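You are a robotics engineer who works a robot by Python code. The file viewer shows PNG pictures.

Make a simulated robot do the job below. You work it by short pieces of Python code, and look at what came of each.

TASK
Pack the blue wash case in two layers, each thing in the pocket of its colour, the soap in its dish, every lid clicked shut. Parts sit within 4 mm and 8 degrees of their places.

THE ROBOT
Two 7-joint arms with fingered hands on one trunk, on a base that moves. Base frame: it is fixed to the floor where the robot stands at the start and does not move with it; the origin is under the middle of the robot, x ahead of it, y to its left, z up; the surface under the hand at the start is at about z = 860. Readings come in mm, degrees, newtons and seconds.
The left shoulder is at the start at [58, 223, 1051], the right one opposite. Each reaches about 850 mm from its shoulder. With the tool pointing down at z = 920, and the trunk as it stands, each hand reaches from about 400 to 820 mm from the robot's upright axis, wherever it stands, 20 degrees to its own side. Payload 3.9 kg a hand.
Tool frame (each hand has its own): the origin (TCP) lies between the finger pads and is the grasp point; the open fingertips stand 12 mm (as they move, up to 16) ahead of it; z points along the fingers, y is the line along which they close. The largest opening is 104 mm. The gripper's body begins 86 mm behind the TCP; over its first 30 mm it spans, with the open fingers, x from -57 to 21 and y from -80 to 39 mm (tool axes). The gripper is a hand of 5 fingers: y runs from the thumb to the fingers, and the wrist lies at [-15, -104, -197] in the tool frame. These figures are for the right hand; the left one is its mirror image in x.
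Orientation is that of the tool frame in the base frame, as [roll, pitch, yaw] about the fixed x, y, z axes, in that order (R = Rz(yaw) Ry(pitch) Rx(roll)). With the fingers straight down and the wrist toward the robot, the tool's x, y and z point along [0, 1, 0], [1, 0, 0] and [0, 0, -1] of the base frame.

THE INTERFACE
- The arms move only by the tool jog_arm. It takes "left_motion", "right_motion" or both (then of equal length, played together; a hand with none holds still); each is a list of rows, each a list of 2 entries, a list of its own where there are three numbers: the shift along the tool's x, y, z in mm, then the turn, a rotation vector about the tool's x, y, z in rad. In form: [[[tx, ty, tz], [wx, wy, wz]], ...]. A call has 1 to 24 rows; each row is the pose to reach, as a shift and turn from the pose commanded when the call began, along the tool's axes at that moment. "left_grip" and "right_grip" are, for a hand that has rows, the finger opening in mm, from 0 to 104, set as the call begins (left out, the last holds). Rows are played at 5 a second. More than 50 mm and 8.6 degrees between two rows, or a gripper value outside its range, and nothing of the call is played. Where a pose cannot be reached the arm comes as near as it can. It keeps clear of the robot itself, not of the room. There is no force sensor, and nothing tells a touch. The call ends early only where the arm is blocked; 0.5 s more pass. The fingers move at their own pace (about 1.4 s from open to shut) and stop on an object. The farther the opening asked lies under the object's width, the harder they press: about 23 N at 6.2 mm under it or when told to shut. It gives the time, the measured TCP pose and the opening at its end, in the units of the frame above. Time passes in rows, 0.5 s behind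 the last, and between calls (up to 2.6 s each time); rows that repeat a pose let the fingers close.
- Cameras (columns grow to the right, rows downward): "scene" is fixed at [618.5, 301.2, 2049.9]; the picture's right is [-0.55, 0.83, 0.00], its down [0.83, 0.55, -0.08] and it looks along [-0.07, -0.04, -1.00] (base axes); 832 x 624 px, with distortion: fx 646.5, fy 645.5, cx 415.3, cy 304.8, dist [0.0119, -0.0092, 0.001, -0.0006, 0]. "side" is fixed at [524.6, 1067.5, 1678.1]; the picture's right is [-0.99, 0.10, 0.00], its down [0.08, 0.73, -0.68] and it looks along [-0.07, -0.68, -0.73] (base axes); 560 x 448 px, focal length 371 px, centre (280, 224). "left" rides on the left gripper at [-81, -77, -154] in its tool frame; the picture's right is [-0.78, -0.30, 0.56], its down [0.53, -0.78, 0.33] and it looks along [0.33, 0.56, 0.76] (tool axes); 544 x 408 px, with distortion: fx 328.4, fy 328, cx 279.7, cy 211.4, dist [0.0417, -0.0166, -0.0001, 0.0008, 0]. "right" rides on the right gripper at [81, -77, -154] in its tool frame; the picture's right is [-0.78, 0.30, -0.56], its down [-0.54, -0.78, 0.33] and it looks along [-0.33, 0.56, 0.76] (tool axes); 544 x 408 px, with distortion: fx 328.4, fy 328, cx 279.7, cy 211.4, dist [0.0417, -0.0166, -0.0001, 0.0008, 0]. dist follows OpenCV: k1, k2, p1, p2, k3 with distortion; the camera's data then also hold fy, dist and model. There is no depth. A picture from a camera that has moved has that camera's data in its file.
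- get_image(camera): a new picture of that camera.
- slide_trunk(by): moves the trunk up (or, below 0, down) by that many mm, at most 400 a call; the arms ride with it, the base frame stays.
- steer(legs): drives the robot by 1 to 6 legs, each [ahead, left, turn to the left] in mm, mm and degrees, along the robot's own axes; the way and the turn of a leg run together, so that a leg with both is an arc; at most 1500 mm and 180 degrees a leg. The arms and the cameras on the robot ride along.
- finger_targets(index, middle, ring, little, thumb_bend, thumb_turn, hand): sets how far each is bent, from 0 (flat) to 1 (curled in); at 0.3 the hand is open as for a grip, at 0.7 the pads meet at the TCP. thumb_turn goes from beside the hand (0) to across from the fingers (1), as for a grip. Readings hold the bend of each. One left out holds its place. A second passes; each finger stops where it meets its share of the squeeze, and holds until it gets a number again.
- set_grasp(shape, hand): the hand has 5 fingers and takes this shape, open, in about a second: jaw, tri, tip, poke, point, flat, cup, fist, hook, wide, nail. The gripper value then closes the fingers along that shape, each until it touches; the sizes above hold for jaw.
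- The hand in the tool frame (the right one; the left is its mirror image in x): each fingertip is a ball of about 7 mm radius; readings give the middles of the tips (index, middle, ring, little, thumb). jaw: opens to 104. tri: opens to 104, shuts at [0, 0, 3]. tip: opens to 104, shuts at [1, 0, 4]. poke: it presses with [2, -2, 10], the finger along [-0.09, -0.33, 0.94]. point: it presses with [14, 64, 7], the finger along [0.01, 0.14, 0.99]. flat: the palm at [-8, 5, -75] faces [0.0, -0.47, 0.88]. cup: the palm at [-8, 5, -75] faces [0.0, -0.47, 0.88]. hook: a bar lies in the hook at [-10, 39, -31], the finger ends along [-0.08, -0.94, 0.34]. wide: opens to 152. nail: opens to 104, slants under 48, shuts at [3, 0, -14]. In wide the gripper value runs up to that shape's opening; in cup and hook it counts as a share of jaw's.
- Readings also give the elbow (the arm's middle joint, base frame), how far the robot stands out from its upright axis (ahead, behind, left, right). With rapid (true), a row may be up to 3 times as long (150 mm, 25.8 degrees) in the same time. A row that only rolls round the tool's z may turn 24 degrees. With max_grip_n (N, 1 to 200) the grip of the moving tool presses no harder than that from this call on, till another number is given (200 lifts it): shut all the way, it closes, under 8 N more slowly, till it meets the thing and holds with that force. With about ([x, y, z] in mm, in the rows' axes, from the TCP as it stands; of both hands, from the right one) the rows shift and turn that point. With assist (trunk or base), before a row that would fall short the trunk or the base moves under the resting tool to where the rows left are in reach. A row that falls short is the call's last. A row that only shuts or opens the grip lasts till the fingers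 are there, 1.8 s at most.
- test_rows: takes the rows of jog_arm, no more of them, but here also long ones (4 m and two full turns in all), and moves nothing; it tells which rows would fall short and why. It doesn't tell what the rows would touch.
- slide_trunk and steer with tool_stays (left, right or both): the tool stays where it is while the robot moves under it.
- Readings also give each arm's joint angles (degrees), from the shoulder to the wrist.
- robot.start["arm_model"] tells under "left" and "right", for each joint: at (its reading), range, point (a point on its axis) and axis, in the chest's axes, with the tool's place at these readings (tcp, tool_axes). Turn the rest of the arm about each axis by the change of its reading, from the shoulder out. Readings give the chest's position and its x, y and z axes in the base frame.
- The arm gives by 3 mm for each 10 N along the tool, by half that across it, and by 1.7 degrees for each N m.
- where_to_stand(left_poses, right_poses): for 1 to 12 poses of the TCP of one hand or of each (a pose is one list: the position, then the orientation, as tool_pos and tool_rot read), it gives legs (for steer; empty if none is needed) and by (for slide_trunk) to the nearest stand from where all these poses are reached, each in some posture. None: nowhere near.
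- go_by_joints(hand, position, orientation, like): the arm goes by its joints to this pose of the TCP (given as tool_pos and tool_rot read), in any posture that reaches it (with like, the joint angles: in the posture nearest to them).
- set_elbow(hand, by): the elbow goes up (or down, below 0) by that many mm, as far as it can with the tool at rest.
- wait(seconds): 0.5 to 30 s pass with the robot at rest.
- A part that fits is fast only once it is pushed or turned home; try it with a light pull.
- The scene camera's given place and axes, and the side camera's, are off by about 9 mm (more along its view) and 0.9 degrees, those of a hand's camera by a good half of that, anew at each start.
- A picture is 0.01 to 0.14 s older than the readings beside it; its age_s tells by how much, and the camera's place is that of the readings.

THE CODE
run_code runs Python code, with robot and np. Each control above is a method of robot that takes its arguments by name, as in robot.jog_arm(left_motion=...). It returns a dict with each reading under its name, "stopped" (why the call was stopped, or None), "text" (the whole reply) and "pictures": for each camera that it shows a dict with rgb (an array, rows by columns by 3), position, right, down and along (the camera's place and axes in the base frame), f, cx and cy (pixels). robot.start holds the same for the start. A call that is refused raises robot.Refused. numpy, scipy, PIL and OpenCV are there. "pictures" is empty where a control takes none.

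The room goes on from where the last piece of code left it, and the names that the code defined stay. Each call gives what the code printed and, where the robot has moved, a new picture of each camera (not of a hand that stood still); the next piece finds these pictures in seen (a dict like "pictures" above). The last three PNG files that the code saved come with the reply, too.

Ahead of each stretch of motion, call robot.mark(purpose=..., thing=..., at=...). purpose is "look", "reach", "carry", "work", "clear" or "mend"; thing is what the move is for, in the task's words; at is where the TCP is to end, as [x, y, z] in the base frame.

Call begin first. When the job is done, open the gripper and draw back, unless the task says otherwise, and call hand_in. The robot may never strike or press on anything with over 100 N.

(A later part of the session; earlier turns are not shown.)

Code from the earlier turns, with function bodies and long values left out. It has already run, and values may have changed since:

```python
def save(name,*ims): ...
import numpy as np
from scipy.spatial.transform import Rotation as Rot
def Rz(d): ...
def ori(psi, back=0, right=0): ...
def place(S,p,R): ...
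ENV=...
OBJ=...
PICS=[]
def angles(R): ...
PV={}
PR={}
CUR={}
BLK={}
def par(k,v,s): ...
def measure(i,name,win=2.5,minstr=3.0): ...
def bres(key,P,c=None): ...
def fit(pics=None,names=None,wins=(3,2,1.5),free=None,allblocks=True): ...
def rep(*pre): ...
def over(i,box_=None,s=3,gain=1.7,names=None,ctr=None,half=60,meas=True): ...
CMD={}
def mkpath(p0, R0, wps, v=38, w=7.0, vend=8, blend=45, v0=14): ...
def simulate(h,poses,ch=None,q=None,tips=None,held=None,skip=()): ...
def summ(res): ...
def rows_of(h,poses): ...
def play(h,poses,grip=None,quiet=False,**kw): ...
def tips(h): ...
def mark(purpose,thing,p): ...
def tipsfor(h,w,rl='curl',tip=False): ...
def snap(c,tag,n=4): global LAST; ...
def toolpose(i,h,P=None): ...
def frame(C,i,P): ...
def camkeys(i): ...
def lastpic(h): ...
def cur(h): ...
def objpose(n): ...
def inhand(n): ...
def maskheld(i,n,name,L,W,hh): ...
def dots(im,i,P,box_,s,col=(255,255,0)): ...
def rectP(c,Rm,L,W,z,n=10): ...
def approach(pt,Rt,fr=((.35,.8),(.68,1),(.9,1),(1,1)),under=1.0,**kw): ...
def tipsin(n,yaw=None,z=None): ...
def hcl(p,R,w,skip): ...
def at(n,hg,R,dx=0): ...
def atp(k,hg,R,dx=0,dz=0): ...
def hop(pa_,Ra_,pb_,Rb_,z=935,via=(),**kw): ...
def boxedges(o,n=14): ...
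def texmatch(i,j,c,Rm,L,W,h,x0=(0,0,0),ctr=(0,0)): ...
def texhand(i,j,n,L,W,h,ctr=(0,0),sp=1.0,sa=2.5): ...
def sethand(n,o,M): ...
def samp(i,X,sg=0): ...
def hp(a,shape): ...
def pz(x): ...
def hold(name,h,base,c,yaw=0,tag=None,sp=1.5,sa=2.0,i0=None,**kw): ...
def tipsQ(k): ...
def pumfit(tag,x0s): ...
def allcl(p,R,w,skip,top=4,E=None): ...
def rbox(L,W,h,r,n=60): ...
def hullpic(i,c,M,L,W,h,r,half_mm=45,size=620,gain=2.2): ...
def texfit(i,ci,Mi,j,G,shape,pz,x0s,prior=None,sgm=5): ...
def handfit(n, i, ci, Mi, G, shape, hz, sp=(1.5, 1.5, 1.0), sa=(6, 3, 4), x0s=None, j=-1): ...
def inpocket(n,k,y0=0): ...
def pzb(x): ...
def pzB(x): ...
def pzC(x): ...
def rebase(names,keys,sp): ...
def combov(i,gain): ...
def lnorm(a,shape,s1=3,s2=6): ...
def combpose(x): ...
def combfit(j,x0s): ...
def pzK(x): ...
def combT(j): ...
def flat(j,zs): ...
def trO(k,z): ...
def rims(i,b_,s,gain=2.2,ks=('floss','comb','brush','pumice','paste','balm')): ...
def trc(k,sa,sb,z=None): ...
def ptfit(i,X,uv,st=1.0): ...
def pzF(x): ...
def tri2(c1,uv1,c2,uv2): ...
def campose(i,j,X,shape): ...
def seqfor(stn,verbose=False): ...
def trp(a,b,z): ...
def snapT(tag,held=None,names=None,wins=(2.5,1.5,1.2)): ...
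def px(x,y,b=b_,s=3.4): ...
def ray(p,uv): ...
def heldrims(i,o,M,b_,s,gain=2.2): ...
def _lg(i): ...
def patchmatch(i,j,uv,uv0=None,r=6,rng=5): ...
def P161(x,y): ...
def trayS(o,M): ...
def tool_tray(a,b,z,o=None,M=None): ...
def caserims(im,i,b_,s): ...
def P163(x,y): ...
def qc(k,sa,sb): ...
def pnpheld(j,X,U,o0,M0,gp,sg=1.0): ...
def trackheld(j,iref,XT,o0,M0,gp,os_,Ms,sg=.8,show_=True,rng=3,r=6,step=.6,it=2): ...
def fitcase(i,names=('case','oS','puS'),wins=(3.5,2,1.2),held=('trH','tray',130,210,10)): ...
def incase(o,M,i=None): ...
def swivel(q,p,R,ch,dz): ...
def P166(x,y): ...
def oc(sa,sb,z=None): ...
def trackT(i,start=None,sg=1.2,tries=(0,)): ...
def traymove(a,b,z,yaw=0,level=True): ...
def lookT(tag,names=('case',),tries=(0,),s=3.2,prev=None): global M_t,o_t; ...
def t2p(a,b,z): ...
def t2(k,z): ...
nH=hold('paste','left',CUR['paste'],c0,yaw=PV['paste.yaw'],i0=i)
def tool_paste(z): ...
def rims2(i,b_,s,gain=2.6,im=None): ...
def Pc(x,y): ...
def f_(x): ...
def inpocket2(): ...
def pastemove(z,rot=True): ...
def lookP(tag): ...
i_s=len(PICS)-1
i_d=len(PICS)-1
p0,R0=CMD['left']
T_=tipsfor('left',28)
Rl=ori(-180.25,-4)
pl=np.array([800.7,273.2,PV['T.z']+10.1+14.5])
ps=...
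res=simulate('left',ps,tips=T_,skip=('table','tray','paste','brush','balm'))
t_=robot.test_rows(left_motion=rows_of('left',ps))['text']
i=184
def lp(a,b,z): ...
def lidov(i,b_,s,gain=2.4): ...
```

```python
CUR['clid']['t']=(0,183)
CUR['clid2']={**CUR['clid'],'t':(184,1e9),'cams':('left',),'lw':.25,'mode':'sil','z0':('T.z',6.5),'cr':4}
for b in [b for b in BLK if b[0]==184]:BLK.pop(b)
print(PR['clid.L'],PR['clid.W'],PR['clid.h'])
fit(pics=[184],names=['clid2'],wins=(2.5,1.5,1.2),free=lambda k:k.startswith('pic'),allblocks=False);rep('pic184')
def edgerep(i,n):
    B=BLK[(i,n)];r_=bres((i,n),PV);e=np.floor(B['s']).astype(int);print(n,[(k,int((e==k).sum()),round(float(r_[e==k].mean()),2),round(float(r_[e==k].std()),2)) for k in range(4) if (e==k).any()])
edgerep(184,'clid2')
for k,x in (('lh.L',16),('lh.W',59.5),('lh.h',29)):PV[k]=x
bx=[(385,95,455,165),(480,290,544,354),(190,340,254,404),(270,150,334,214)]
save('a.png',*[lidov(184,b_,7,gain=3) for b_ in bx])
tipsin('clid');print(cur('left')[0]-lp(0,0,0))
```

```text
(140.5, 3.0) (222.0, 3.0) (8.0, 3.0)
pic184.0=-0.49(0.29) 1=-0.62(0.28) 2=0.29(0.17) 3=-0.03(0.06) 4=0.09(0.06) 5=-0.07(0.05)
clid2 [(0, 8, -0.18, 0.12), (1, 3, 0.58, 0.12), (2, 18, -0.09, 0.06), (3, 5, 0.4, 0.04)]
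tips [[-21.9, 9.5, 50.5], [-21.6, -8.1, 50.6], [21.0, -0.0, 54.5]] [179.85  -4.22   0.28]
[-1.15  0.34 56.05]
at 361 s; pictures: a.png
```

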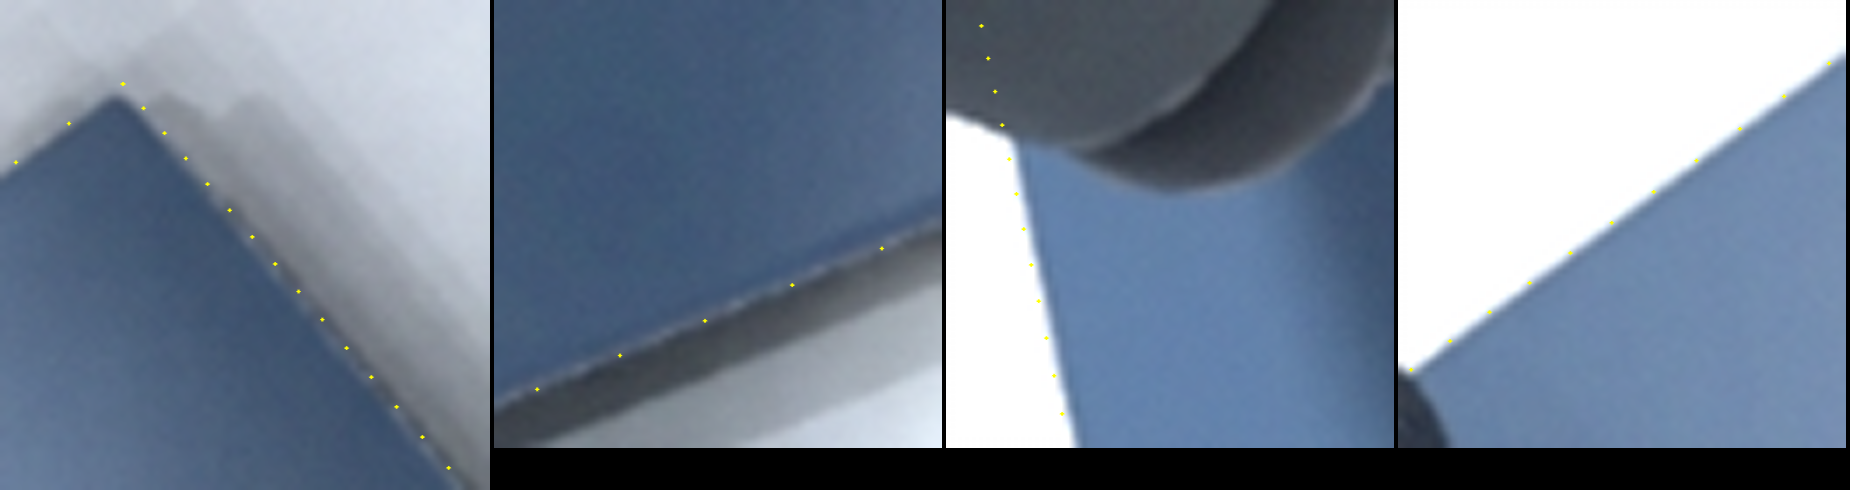

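```python
PV['clid.W']=221.2;PV['clid.L']=141.4
fit(pics=[184],names=['clid2'],wins=(1.5,1.2),free=lambda k:k.startswith('pic'),allblocks=False);rep('pic184');edgerep(184,'clid2')
pl=lp(-0.3,0,25.2);Rl=ori(PV['clid.yaw']-180,-4)
mark('reach','case lid',pl)
approach(pl,Rl,fr=((.3,.6),(.62,1),(.87,1),(.97,1),(1,1)),under=0.2)
def looklid(tag):
    j=lastpic('left');snap('left',tag);i=len(PICS)-1
    for k,k0 in zip(camkeys(i)[6:],camkeys(j)[6:]):PV[k]=PV[k0]
    fit(pics=[i],names=['clid2'],wins=(3,1.8,1.2),free=lambda k:k.startswith('pic'),allblocks=False);rep(f'pic{i}');edgerep(i,'clid2');tipsin('clid');print(cur('left')[0]-lp(0,0,0));return i
i=looklid('at_lid')
pc,_=cur('left');dz=pc[2]-lp(0,0,0)[2]
if 23.5<dz<27 and np.linalg.norm(pc[:2]-pl[:2])<2.5:
    p,R=CMD['left'];play('left',[(p,R)],grip=0,max_grip_n=14);tips('left');i=looklid('lid_gripped')
save('a.png',lidov(i,(150,40,544,408),3.4))
```

```text
pic184.0=-0.47(0.28) 1=-0.56(0.27) 2=0.54(0.15) 3=-0.03(0.06) 4=0.08(0.06) 5=-0.05(0.05)
clid2 [(0, 8, -0.16, 0.11), (1, 3, 0.18, 0.13), (2, 18, -0.08, 0.05), (3, 5, 0.23, 0.04)]
d [  0.92  -0.26 -30.82] [ 0.27  0.21 -0.11]
left p [799.4 273.9 885.6] ang [179.9  -4.1  -0.2] w 29.2 q [  89  109 -122   85  116  -82 -143] elb [ 697.  424. 1253.] clr (22.6, 'wallB', 36)
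   lag [-2.26  0.94  1.75] [-0.07 -0.31  0.26]
pic186.0=0.34(0.27) 1=-0.54(0.25) 2=1.23(0.13) 3=-0.01(0.06) 4=-0.03(0.06) 5=-0.01(0.05)
clid2 [(0, 7, -0.17, 0.09), (1, 2, 0.14, 0.01), (2, 16, -0.12, 0.12), (3, 6, 0.06, 0.05)]
tips [[-21.7, 9.5, 19.5], [-21.4, -8.1, 19.4], [21.3, -0.1, 23.3]] [179.8   -4.1   -0.18]
[-0.9   0.29 24.92]
left p [799.7 274.  885.1] ang [179.9  -4.1  -0.3] w 12.7 q [  89  109 -122   85  116  -82 -143] elb [ 698.  420. 1253.] clr (22.3, 'wallB', 36)
   lag [-1.92  1.05  1.25] [ 0.03 -0.31  0.26]
left bend [0.67, 0.67, 0.97, 0.98, 0.64, 1.0] tips [[-7.8, 11.0, 4.6], [8.7, 10.6, 4.4], [24.7, -6.9, -58.3], [36.4, -7.8, -64.3], [-0.1, -14.3, 3.6]] w 12.7
pic187.0=-0.42(0.27) 1=-1.30(0.28) 2=1.23(0.27) 3=-0.19(0.06) 4=0.01(0.06) 5=0.19(0.06)
clid2 [(1, 2, -0.56, 0.01), (2, 15, 0.07, 0.05), (3, 6, -0.19, 0.05)]
tips [[-12.6, 8.3, 19.8], [-12.2, -8.2, 19.9], [12.6, 0.7, 22.5]] [179.87  -3.88  -0.32]
[-1.94  0.52 25.1 ]
at 364 s; pictures: scene, left, side, a.png
```

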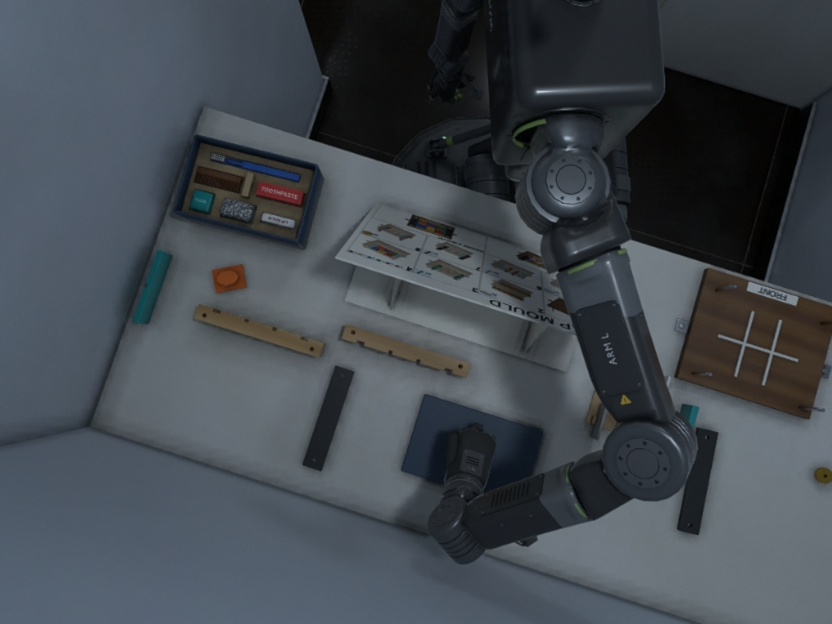

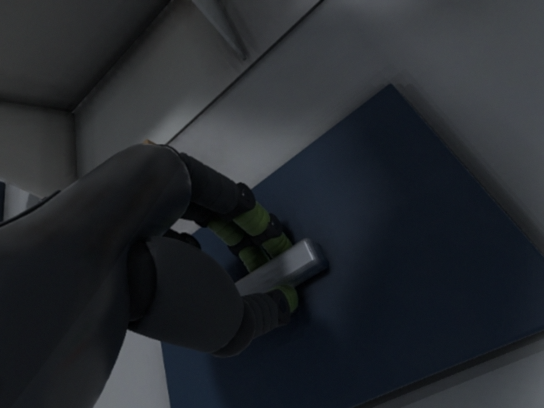

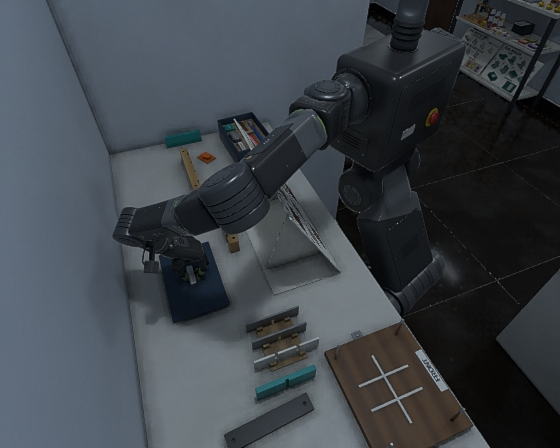

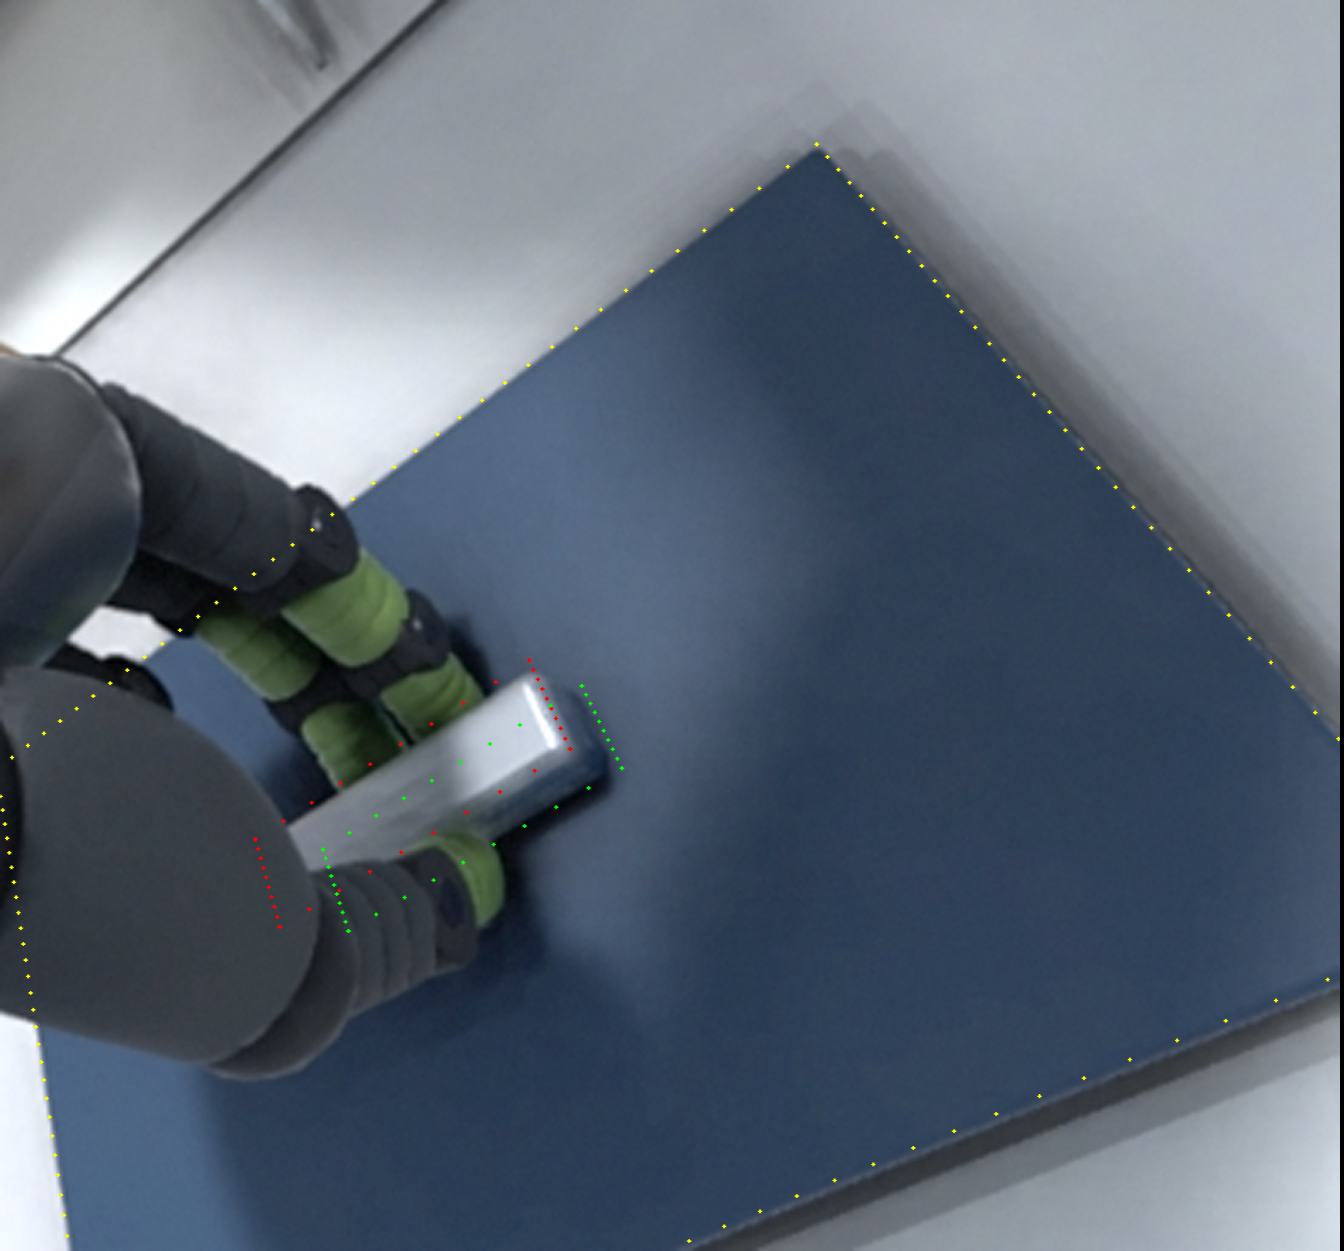

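```python
pc,Rc=cur('left');PV['lid.h']=PV['clid.h'];i_l=len(PICS)-1
CUR['clid2']['t']=(184,186)
nL=hold('lid','left',{**CUR['clid2'],'own':('clid','clidh')},lp(0,0,0),yaw=PV['clid.yaw'],i0=i_l,sp=1.5,sa=3.0)
CUR[nL].update(z0=6.5,lw=.5,sig=.3)
LE=[]
for e_ in range(4):CUR[f'lidH{e_}']={**CUR[nL],'edges':(e_,)};LE.append(f'lidH{e_}')
def setlid(o,M):
    sethand(nL,o,M)
    for n in LE:CUR[n]['fr']=CUR[nL]['fr']
def fitlid(i,wins=(5,3,1.5,1.2),names=None):
    for b in [b for b in BLK if b[1] in LE]:BLK.pop(b)
    fit(pics=[i],names=names or LE,wins=wins,free=lambda k:k.startswith(nL+'.'),allblocks=False);rep(nL+'.')
    print([(n[-1],len(BLK[(i,n)]['s']),round(float(np.mean(bres((i,n),PV))),2),round(float(np.std(bres((i,n),PV))),2)) for n in LE if (i,n) in BLK])
    return inhand(nL)
def lidov2(i,b_,s,gain=2.4,im=None):
    o,M=inhand(nL);pc,Rc=toolpose(i,'left');c=pc+Rc@o;Mw=Rc@M;im=over(i,b_,s,gain=gain,names=[]) if im is None else im
    im=dots(im,i,rectP(np.zeros(3),np.eye(3),PV['clid.L'],PV['clid.W'],PV['clid.h'],40)@Mw.T+c,b_,s,(255,255,0))
    return dots(im,i,rectP(np.zeros(3),np.eye(3),PV['lh.L'],PV['lh.W'],PV['lh.h'],10)@Mw.T+c,b_,s,(255,0,0))
o_l0,M_l0=fitlid(i_l);c,M=objpose(nL);print((c-lp(0,0,0)).round(2),Rot.from_matrix(M).as_rotvec(degrees=True))
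LIDOBJ={k:OBJ.pop(k) for k in('clid','clidh')};EE={**ENV,**OBJ}
mark('carry','case lid',np.array([PV['case.u'],PV['case.v'],PV['T.z']+79-6.5+25]))
p,R=CMD['left']
play('left',[(p+[u_,0,z_],R) for u_,z_ in ((0,4),(0,12),(-2,26),(-6,44),(-10,60),(-12,68))]);tips('left')
snap('left','lid_lifted');i=len(PICS)-1
o_l,M_l=fitlid(i,wins=(8,5,3,1.5,1.2));c,M=objpose(nL);print(Rot.from_matrix(M).as_rotvec(degrees=True),'rel',Rot.from_matrix(M_l0.T@M_l).as_rotvec(degrees=True))
save('a.png',lidov2(i,(130,40,544,408),3.4))
```

```text
[('0', 11, -0.0, 0.08), ('1', 7, -0.01, 0.1), ('2', 15, -0.0, 0.04), ('3', 7, -0.0, 0.08)]
[ 0.91 -0.1   0.42] [ 0.09  0.68 -0.37]
left p [788.3 273.9 953.4] ang [179.8  -4.1  -0.2] w 11.0 q [  88  116 -108   94  113  -94 -136] elb [ 674.  455. 1258.] clr (33.9, 'wallB', 36)
   lag [-1.28  0.97  1.55] [-0.07 -0.31  0.16]
left bend [0.66, 0.67, 1.0, 1.0, 0.64, 1.0] tips [[-8.6, 11.2, 3.7], [8.7, 10.6, 4.4], [25.0, -3.6, -66.1], [37.1, -5.5, -70.8], [-0.1, -14.3, 3.6]] w 11.0

[('0', 12, -0.0, 0.06), ('1', 26, 0.0, 0.06), ('2', 16, -0.0, 0.06), ('3', 8, -0.0, 0.06)]
[-0.18 -2.51  1.65] rel [-0.1  -2.85  1.99]
at 366 s; pictures: scene, left, side, a.png
```

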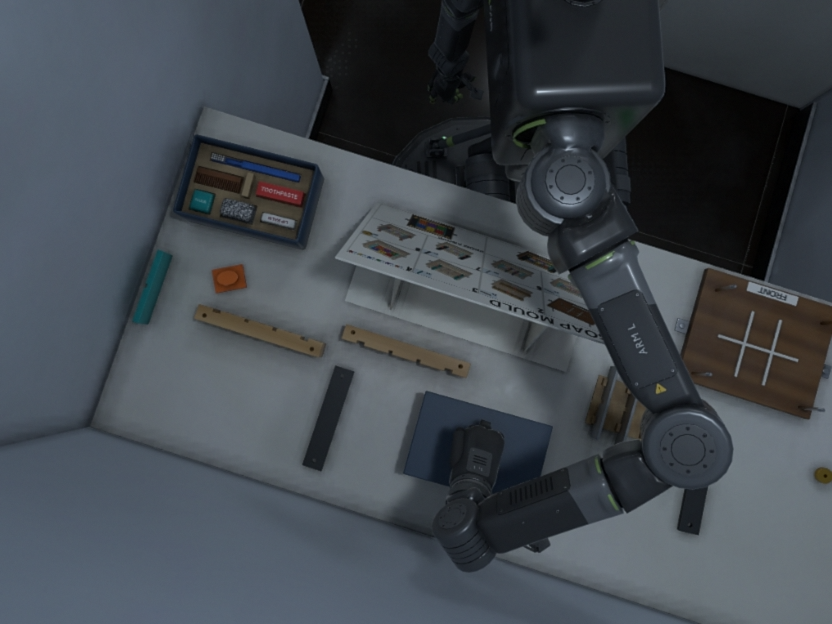

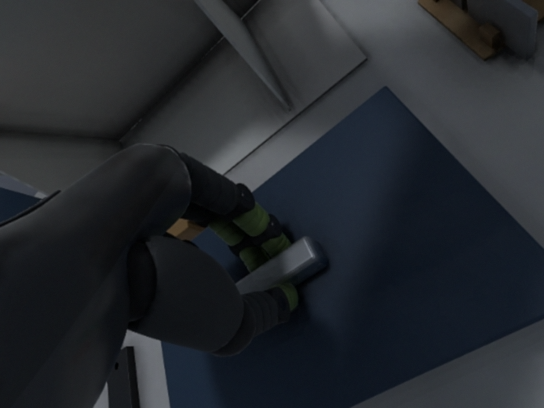

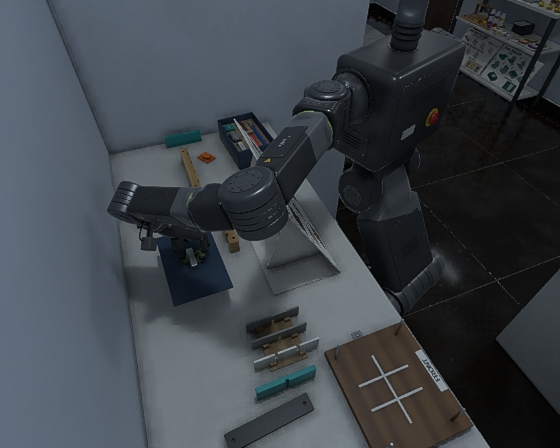

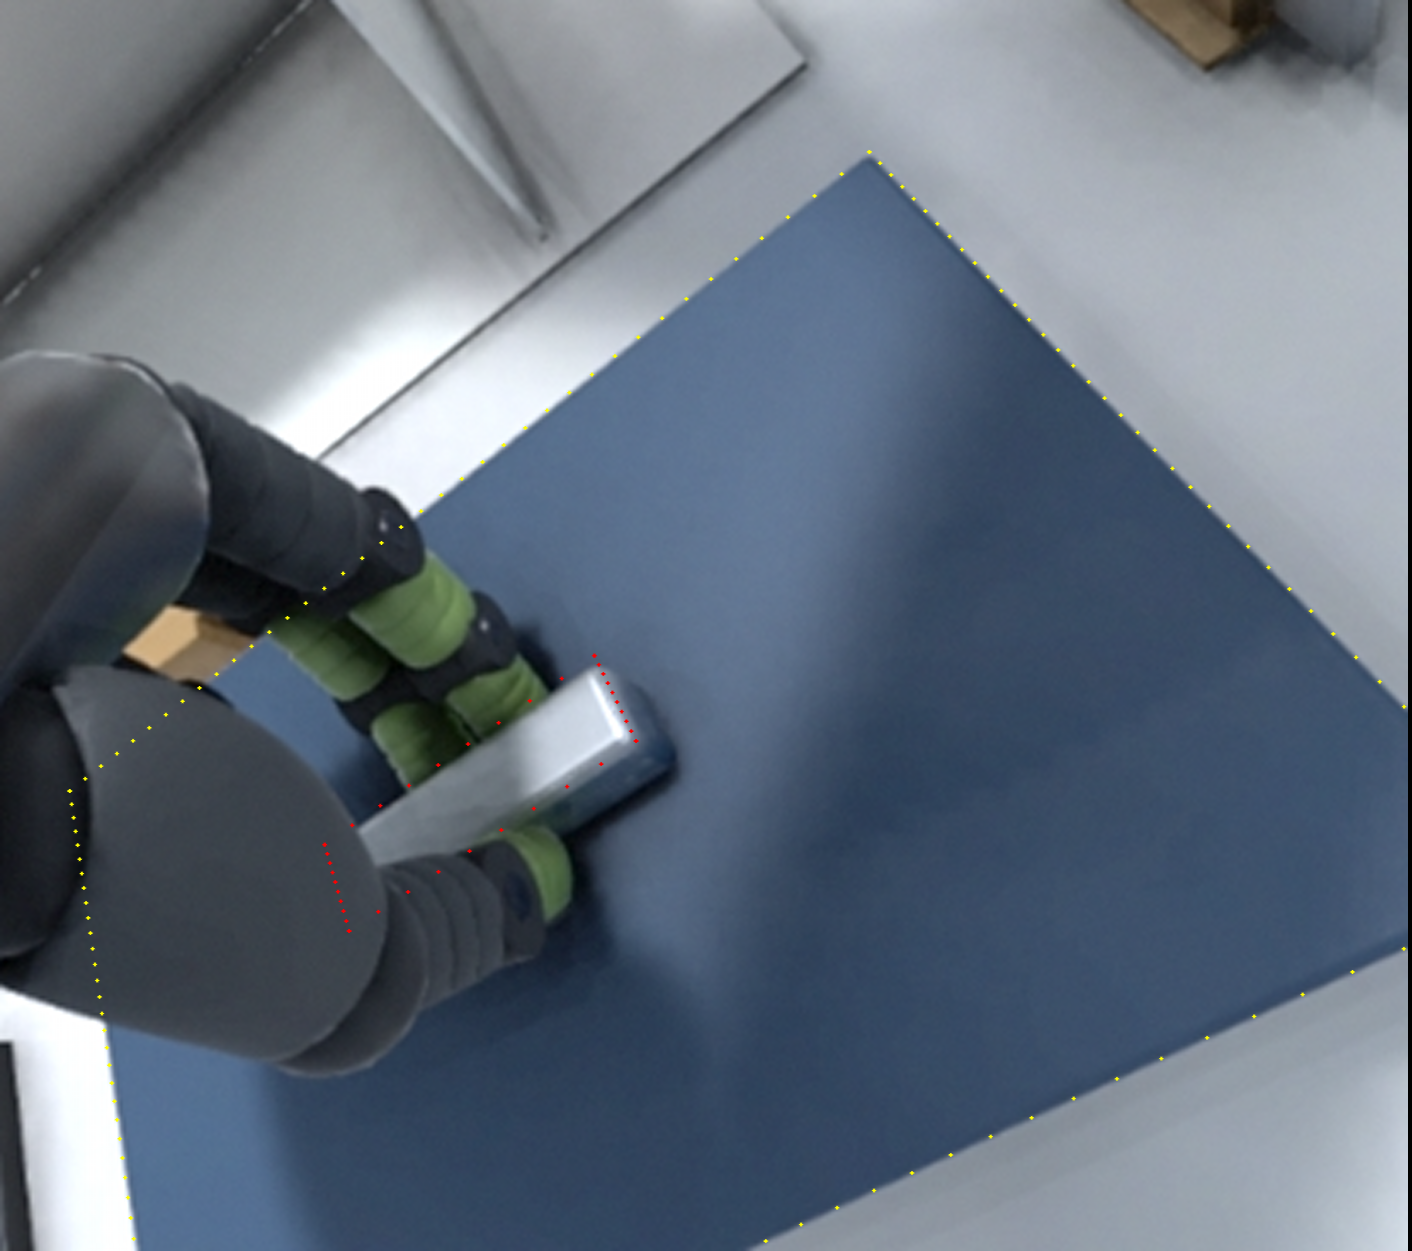

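```python
def lidS(o,M):
    P=[[x,y,z,3.3] for x in np.linspace(-67.5,67.5,8) for y in np.linspace(-107.5,107.5,12) for z in(3.3,7)];return place(np.array(P),o,M)
def tool_lid(a,b,z,o=None,M=None):
    o,M=inhand(nL);Rw=Rz(PV['case.yaw']);c=np.array([PV['case.u'],PV['case.v'],PV['T.z']+z])+Rw@[a,b,0];R=Rw@M.T;return c-R@o,R
p1,R1=tool_lid(48,0,79+22);print(p1,angles(R1))
p0,R0=CMD['left']
ps=mkpath(p0,R0,[(np.array([765,130,980]),R0),(np.array([750,-205,992]),R1),(p1+[60,2,4],R1),(p1,R1)],blend=60,v=40,v0=10,vend=6)
res=simulate('left',ps,held=lidS(o_l,M_l));summ(res);print([(r['arm'][0],r['hand'][0],r['held'][:2]) for r in res])
print(robot.test_rows(left_motion=rows_of('left',ps))['text'][:100] if len(ps)<=24 else 'long')
p2,R2=tool_lid(0,0,72.5);summ(simulate('left',mkpath(p1,R1,[(p2+[0,0,12],R2),(p2,R2)]),q=res[-1]['q']))
```

```text
[ 529.92 -232.7   986.  ] [-178.57   -1.71   -0.29]
rows 22 ikerr 0.0 margin 21 arm (30.5, 'wallB', 0) hand (36.8, 'case_far', 20) held (22.4, 'case_right', 21) other 336 qend [  90   37 -104   74  130  -69  -83]
[(30.5, 66.8, (50.5, 'bar2')), (34.2, 70.6, (49.0, 'bar2')), (40.3, 76.6, (48.0, 'bar2')), (46.6, 82.7, (48.8, 'bar2')), (51.6, 87.4, (50.5, 'bar2')), (54.2, 90.3, (51.9, 'bar1')), (55.2, 91.6, (50.9, 'bar1')), (55.9, 82.7, (52.4, 'bar1')), (56.6, 72.4, (54.1, 'bar1')), (57.4, 73.1, (55.7, 'bar1')), (58.3, 74.0, (57.4, 'bar1')), (59.2, 75.0, (59.0, 'bar1')), (62.6, 75.4, (60.4, 'bar1')), (71.4, 74.8, (61.3, 'bar1')), (71.8, 74.9, (61.4, 'bar1')), (73.6, 75.7, (55.9, 'wallR')), (75.0, 73.4, (30.6, 'case_left')), (76.0, 49.8, (26.3, 'case_left')), (76.6, 38.2, (24.7, 'case_left')), (76.9, 37.8, (23.5, 'case_left')), (77.0, 36.8, (22.8, 'case_left')), (77.1, 36.8, (22.4, 'case_right'))]
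every row is in reach
left fingertips at the last pose, as now bent (base frame): [[559.0, -74.0, 98
rows 5 ikerr 0.0 margin 34 arm (71.0, 'board', 4) hand (13.9, 'trayh', 4) held (999, '', 0) other 336 qend [  87   33 -106   77  128  -62  -79]
at 366 s; pictures: scene, side
```

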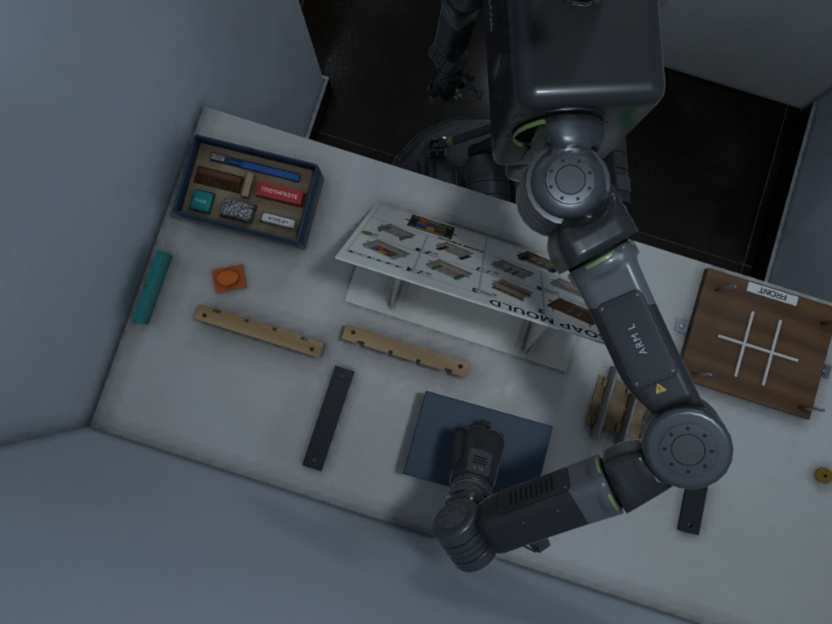

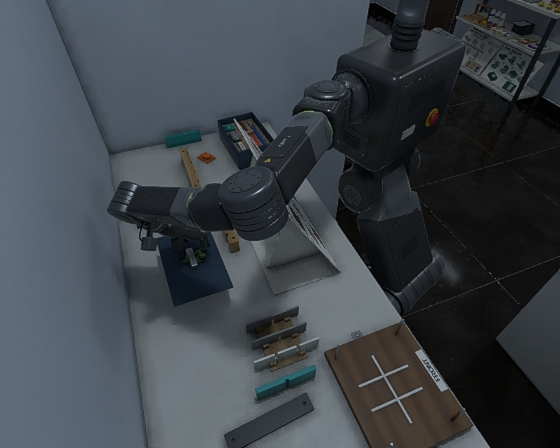

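```python
play('left',ps);tips('left')
snap('left','lid_near_case');i=len(PICS)-1
o_prev,M_prev=inhand(nL)
o_l,M_l=fitlid(i,wins=(6,4,2,1.2));print('rel',Rot.from_matrix(M_prev.T@M_l).as_rotvec(degrees=True),o_l-o_prev)
def fitcaseL(i,names=('case',),wins=(3.5,2,1.2)):
    maskheld(i,nL,'clid',142,222,10.5)
    fit(pics=[i],names=list(names),wins=wins,free=lambda k:k.startswith('pic'),allblocks=False);rep(f'pic{i}')
    for n in names:
        if (i,n) in BLK:edgerep(i,n)
fitcaseL(i);incase(o_l,M_l)
bb=(130,40,544,408);save('a.png',caserims(lidov2(i,bb,3.6,gain=2.8),i,bb,3.6))
```

```text
left p [ 529.5 -233.2  984. ] ang [-178.7   -2.1   -0.3] w 11.4 q [  90   38 -104   76  129  -69  -82] elb [ 696.   40. 1257.] clr (77.4, 'board', 3)
   lag [-0.38 -0.5  -2.  ] [ 0.02 -0.39 -0.13]
left bend [0.67, 0.68, 1.0, 1.0, 0.64, 1.0] tips [[-9.0, 10.9, 3.9], [8.7, 10.6, 4.4], [25.0, -3.6, -66.1], [37.1, -5.5, -70.8], [0.7, -14.9, 2.5]] w 11.4

[('0', 11, -0.01, 0.08), ('1', 25, 0.02, 0.13), ('2', 16, -0.04, 0.1), ('3', 8, 0.03, 0.1)]
rel [-0.12  0.66 -1.41] [ 0.52 -0.48 -0.09]
pic189.0=-0.13(0.31) 1=-0.47(0.32) 2=-0.16(0.42) 3=-0.08(0.06) 4=0.04(0.06) 5=-0.05(0.07)
case [(1, 4, 0.03, 0.14), (2, 18, 0.07, 0.26)]
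in case [ 48.61  -1.32 101.44] [-0.26  0.3  -1.36]
at 371 s; pictures: scene, left, side, a.png
```

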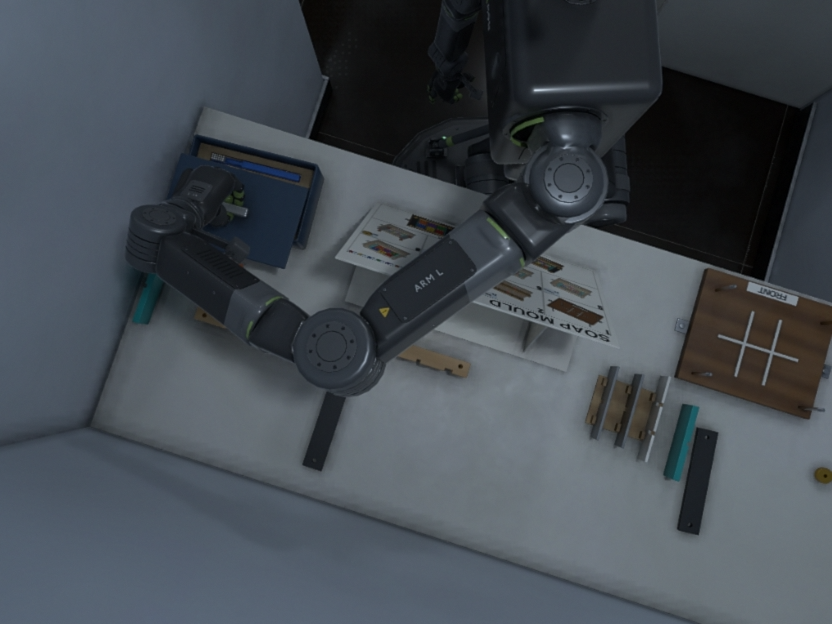

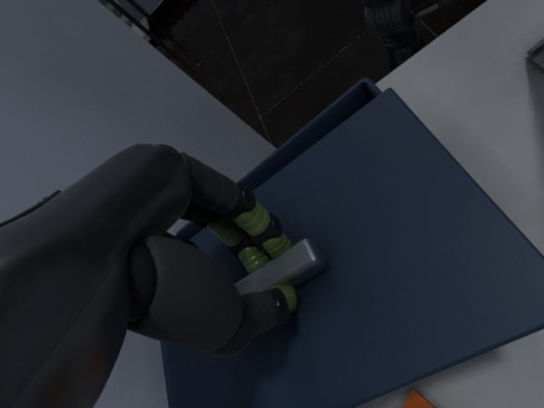

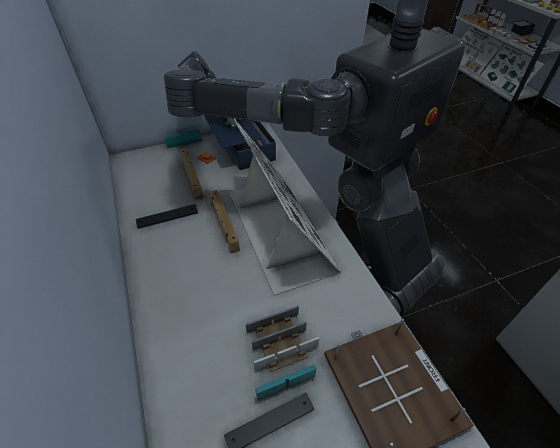

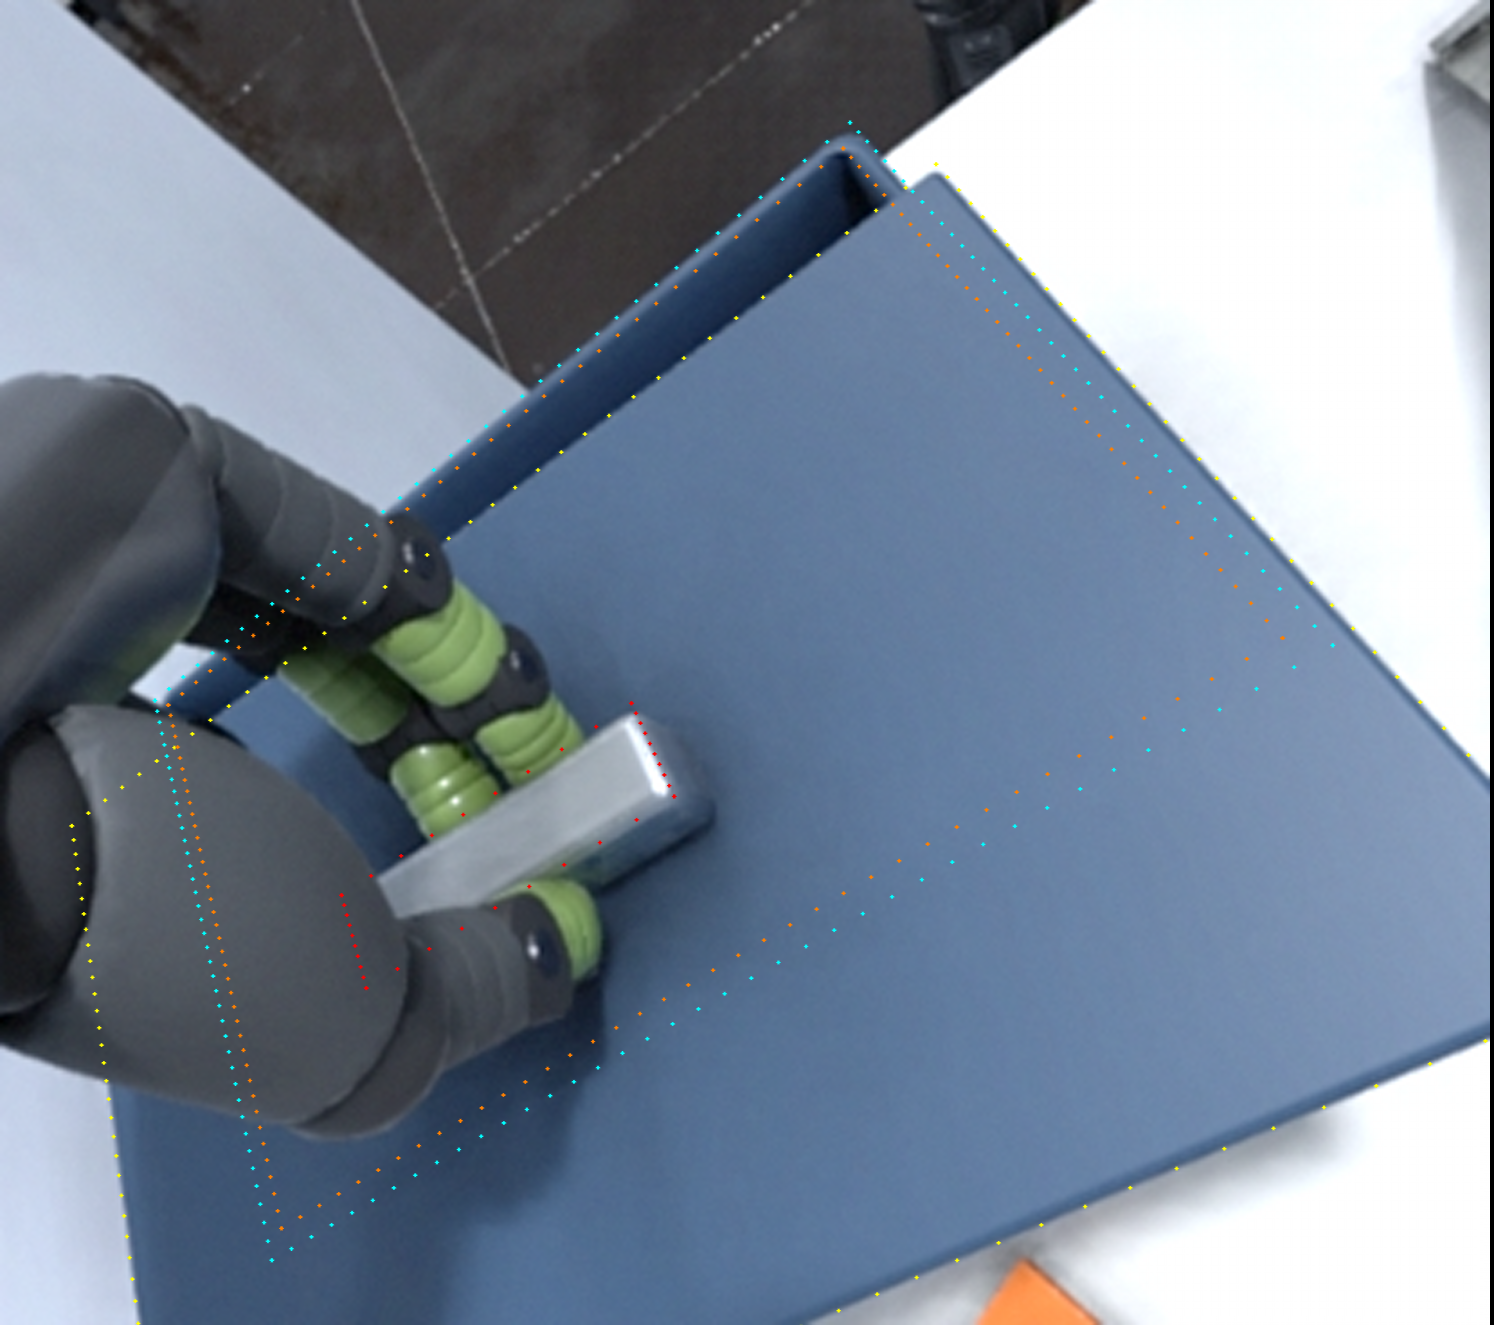

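```python
for k,s0 in (('ls.u',3),('ls.v',3),('ls.z',.01),('ls.yaw',2),('ls.rx',.01),('ls.ry',.01)):par(k,0.,s0)
SE=[]
for e_ in range(4):
    CUR[f'lidS{e_}']=dict(fr=('6d','ls.u','ls.v','ls.z','ls.yaw','ls.rx','ls.ry'),u=0,v=0,L='clid.L',W='clid.W',z0=6.5,z1='clid.h',rho=.5,cr=5,mode='topfar' if e_ in(2,3) else 'sil',own=('clid','case_far','case_near','case_left','case_right'),lw=1,sig=.2,edges=(e_,),cams=('scene',),t=(189,1e9),pad=4);SE.append(f'lidS{e_}')
def lidscene(tag,s=8,edges=(0,1,2,3),wins=(1.5,1.0)):
    pc,Rc=cur('left');o,M=inhand(nL);c=pc+Rc@o;Mw=Rc@M;yaw,rx,ry=Rot.from_matrix(Mw).as_euler('ZXY',degrees=True)
    x0=[c[0],c[1],c[2],yaw,rx,ry];ks=['ls.u','ls.v','ls.z','ls.yaw','ls.rx','ls.ry']
    for k,x in zip(ks,x0):PV[k]=float(x);PR[k]=(float(x),PR[k][1])
    snap('scene',tag,10);j=len(PICS)-1
    for b in [b for b in BLK if b[1] in SE]:BLK.pop(b)
    fit(pics=[j],names=[SE[e] for e in edges],wins=wins,free=lambda k:k in('ls.u','ls.v','ls.yaw'),allblocks=False)
    print([(n[-1],len(BLK[(j,n)]['s']),round(float(np.mean(bres((j,n),PV))),2),round(float(np.std(bres((j,n),PV))),2)) for n in SE if (j,n) in BLK])
    Rw=Rz(PV['case.yaw']);d=Rw.T@np.array([PV['ls.u']-PV['case.u'],PV['ls.v']-PV['case.v'],0]);d0=Rw.T@np.array([x0[0]-PV['case.u'],x0[1]-PV['case.v'],0])
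    print('scene: a,b',d[:2].round(2),'yaw',round(PV['ls.yaw']-PV['case.yaw'],2),' minus hand',(d-d0)[:2].round(2),round(PV['ls.yaw']-yaw,2))
    b_=(150,120,340,280);im=over(j,b_,s,gain=2.4,names=[]);o_,R_=frame(CUR[SE[0]],j,PV)
    return dots(im,j,rectP(np.zeros(3),np.eye(3),PV['clid.L'],PV['clid.W'],PV['clid.h'],30)@R_.T+o_,b_,s,(255,255,0)),j
im,j=lidscene('lid_near');save('a.png',caserims(im,j,(150,120),8))
```

```text
[('0', 6, 0.06, 0.16), ('1', 28, 0.05, 0.16), ('2', 29, -0.0, 0.45), ('3', 5, -0.03, 0.5)]
scene: a,b [48.62 -1.37] yaw -1.65  minus hand [ 0.   -0.05] -0.29
at 371 s; pictures: a.png
```

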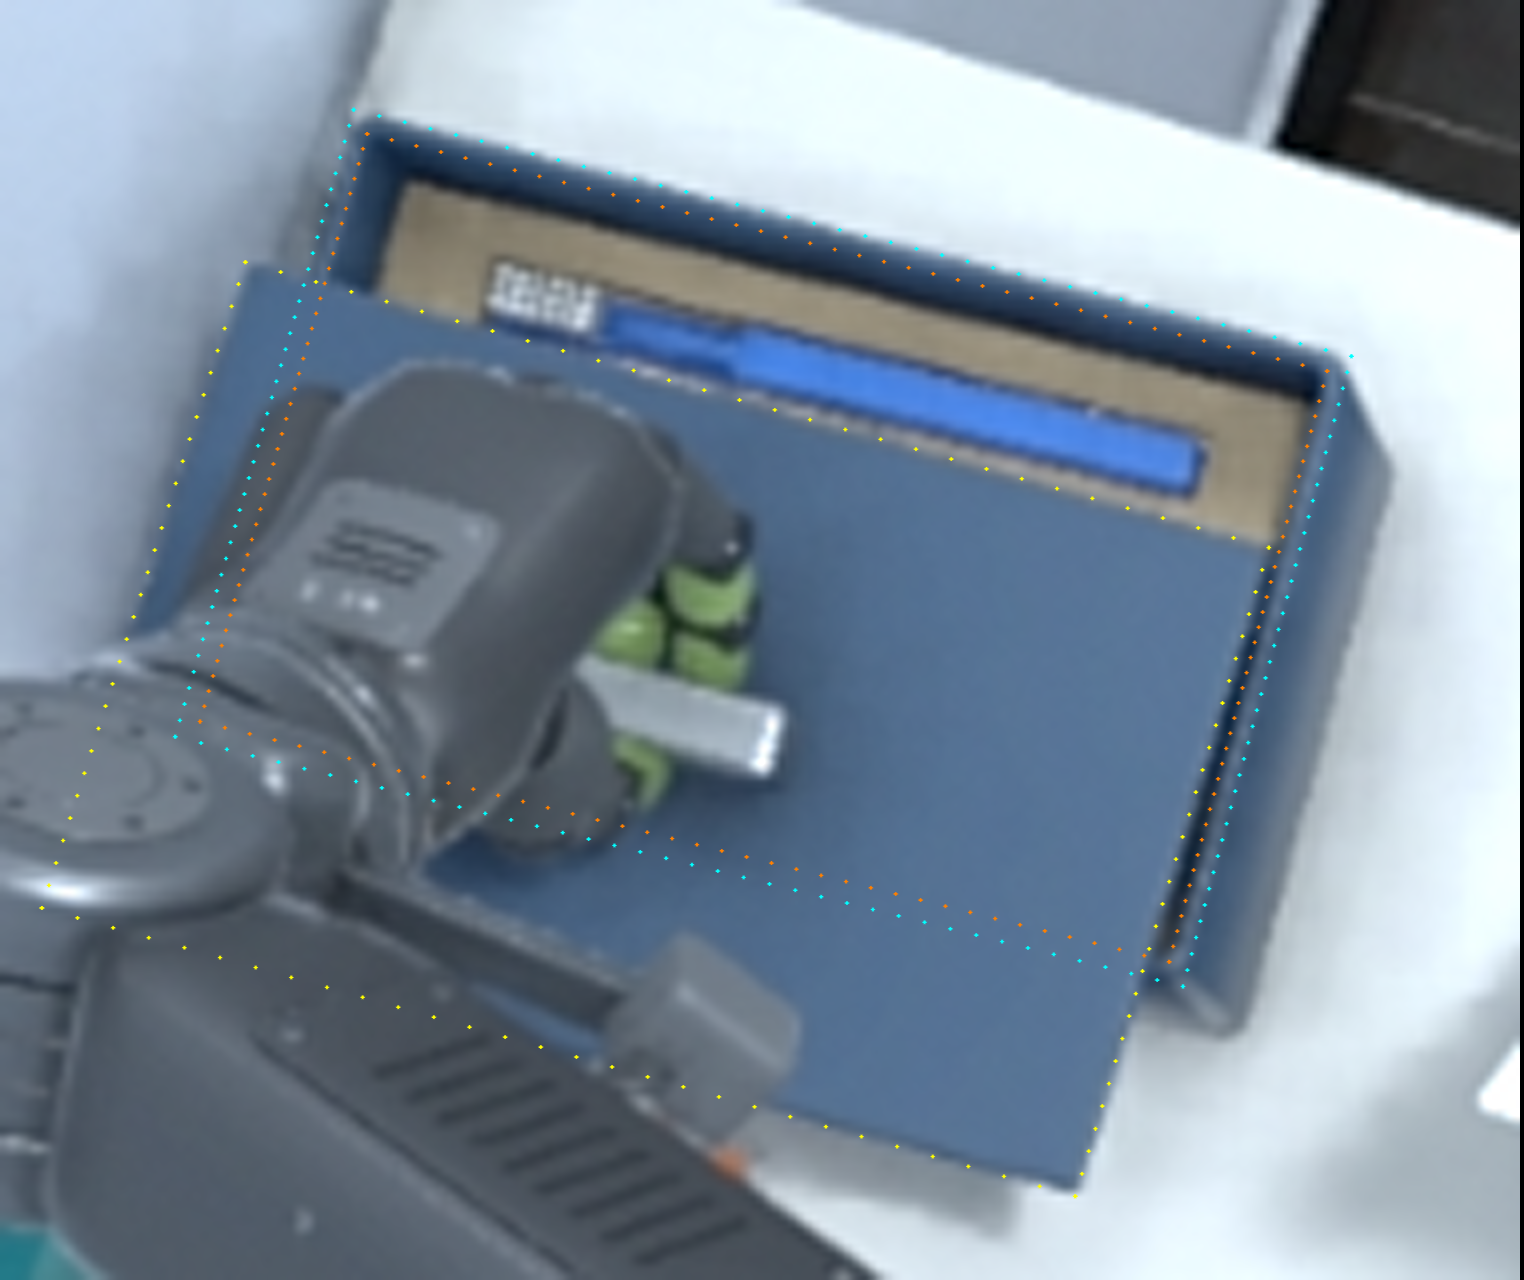

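```python
def lidmove(a,b,z,yaw=0,lev=1.0):
    pc,Rc=cur('left');o,M=inhand(nL);c=pc+Rc@o;Mw=Rc@M;Rw=Rz(PV['case.yaw']);ct=np.array([PV['case.u'],PV['case.v'],PV['T.z']+z])+Rw@[a,b,0]
    rv=Rot.from_matrix(Rw@Rz(yaw)@Mw.T).as_rotvec()*[lev,lev,1];dR=Rot.from_rotvec(rv).as_matrix()
    return ct+dR@(pc-c)-pc,rv
def lookL(tag,scene=True,wins=(5,3,1.5,1.2)):
    j=lastpic('left');snap('left',tag);i=len(PICS)-1
    for k,k0 in zip(camkeys(i)[6:],camkeys(j)[6:]):PV[k]=PV[k0];PR[k]=(PV[k0],PR[k][1]*.7)
    o_p_,M_p_=inhand(nL);o,M=fitlid(i,wins=wins);print('in hand',o.round(2),'rel',Rot.from_matrix(M_p_.T@M).as_rotvec(degrees=True))
    c_,Mw=incase(o,M);print('corners',[(c_+Mw@[sa*70.7,sb*110.6,0]).round(1).tolist() for sa in(-1,1) for sb in(-1,1)])
    save('a.png',caserims(lidov2(i,bb,3.2,gain=2.8),i,bb,3.2))
    if scene:im,j=lidscene(tag,s=7);save('b.png',caserims(im,j,(150,120),7))
    return i
d,rv=lidmove(0,0,82.3);p0,R0=CMD['left'];print(d,np.degrees(rv))
ps=[(p0+d*[g_,g_,f_],Rot.from_rotvec(rv*min(1,g_*1.3)).as_matrix()@R0) for f_,g_ in ((.03,.12),(.12,.36),(.27,.62),(.45,.84),(.65,.96),(.83,1),(.95,1),(1,1))]
summ(simulate('left',ps,held=lidS(*inhand(nL))))
play('left',ps);tips('left')
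lookL('lid_over')
```

```text
[-48.76  -1.57 -19.15] [ 0.27 -0.29  1.36]
rows 8 ikerr 0.0 margin 35 arm (73.5, 'board', 7) hand (23.1, 'trayh', 7) held (2.7, 'case_far', 7) other 336 qend [  88   35 -105   79  127  -62  -76]
left p [ 480.4 -234.9  965.6] ang [-177.3   -2.1   -0.3] w 11.8 q [  88   35 -105   80  127  -61  -76] elb [ 684.   25. 1250.] clr (74.2, 'board', 3)
   lag [-0.8  -0.64 -1.25] [-0.25 -0.1  -0.09]
left bend [0.67, 0.68, 1.0, 1.0, 0.64, 1.0] tips [[-9.0, 10.9, 3.9], [10.3, 11.0, 3.2], [25.0, -3.6, -66.1], [37.1, -5.5, -70.8], [0.7, -14.9, 2.5]] w 11.8

[('0', 10, -0.01, 0.18), ('1', 25, 0.03, 0.29), ('2', 16, -0.03, 0.16), ('3', 8, 0.01, 0.05)]
in hand [ 1.18 -2.8  24.16] rel [0.61 0.14 0.21]
in case [-0.35  0.08 82.37] [0.37 0.43 0.05]
corners [[-70.9, -110.6, 82.2], [-71.1, 110.6, 83.6], [70.4, -110.4, 81.1], [70.2, 110.7, 82.6]]
[('0', 7, 0.26, 0.13), ('1', 27, -0.32, 0.41), ('2', 18, 0.18, 0.31), ('3', 6, -0.23, 0.09)]
scene: a,b [-0.08  0.76] yaw 0.81  minus hand [0.27 0.68] 0.75
at 373 s; pictures: scene, left, side, a.png, b.png
```

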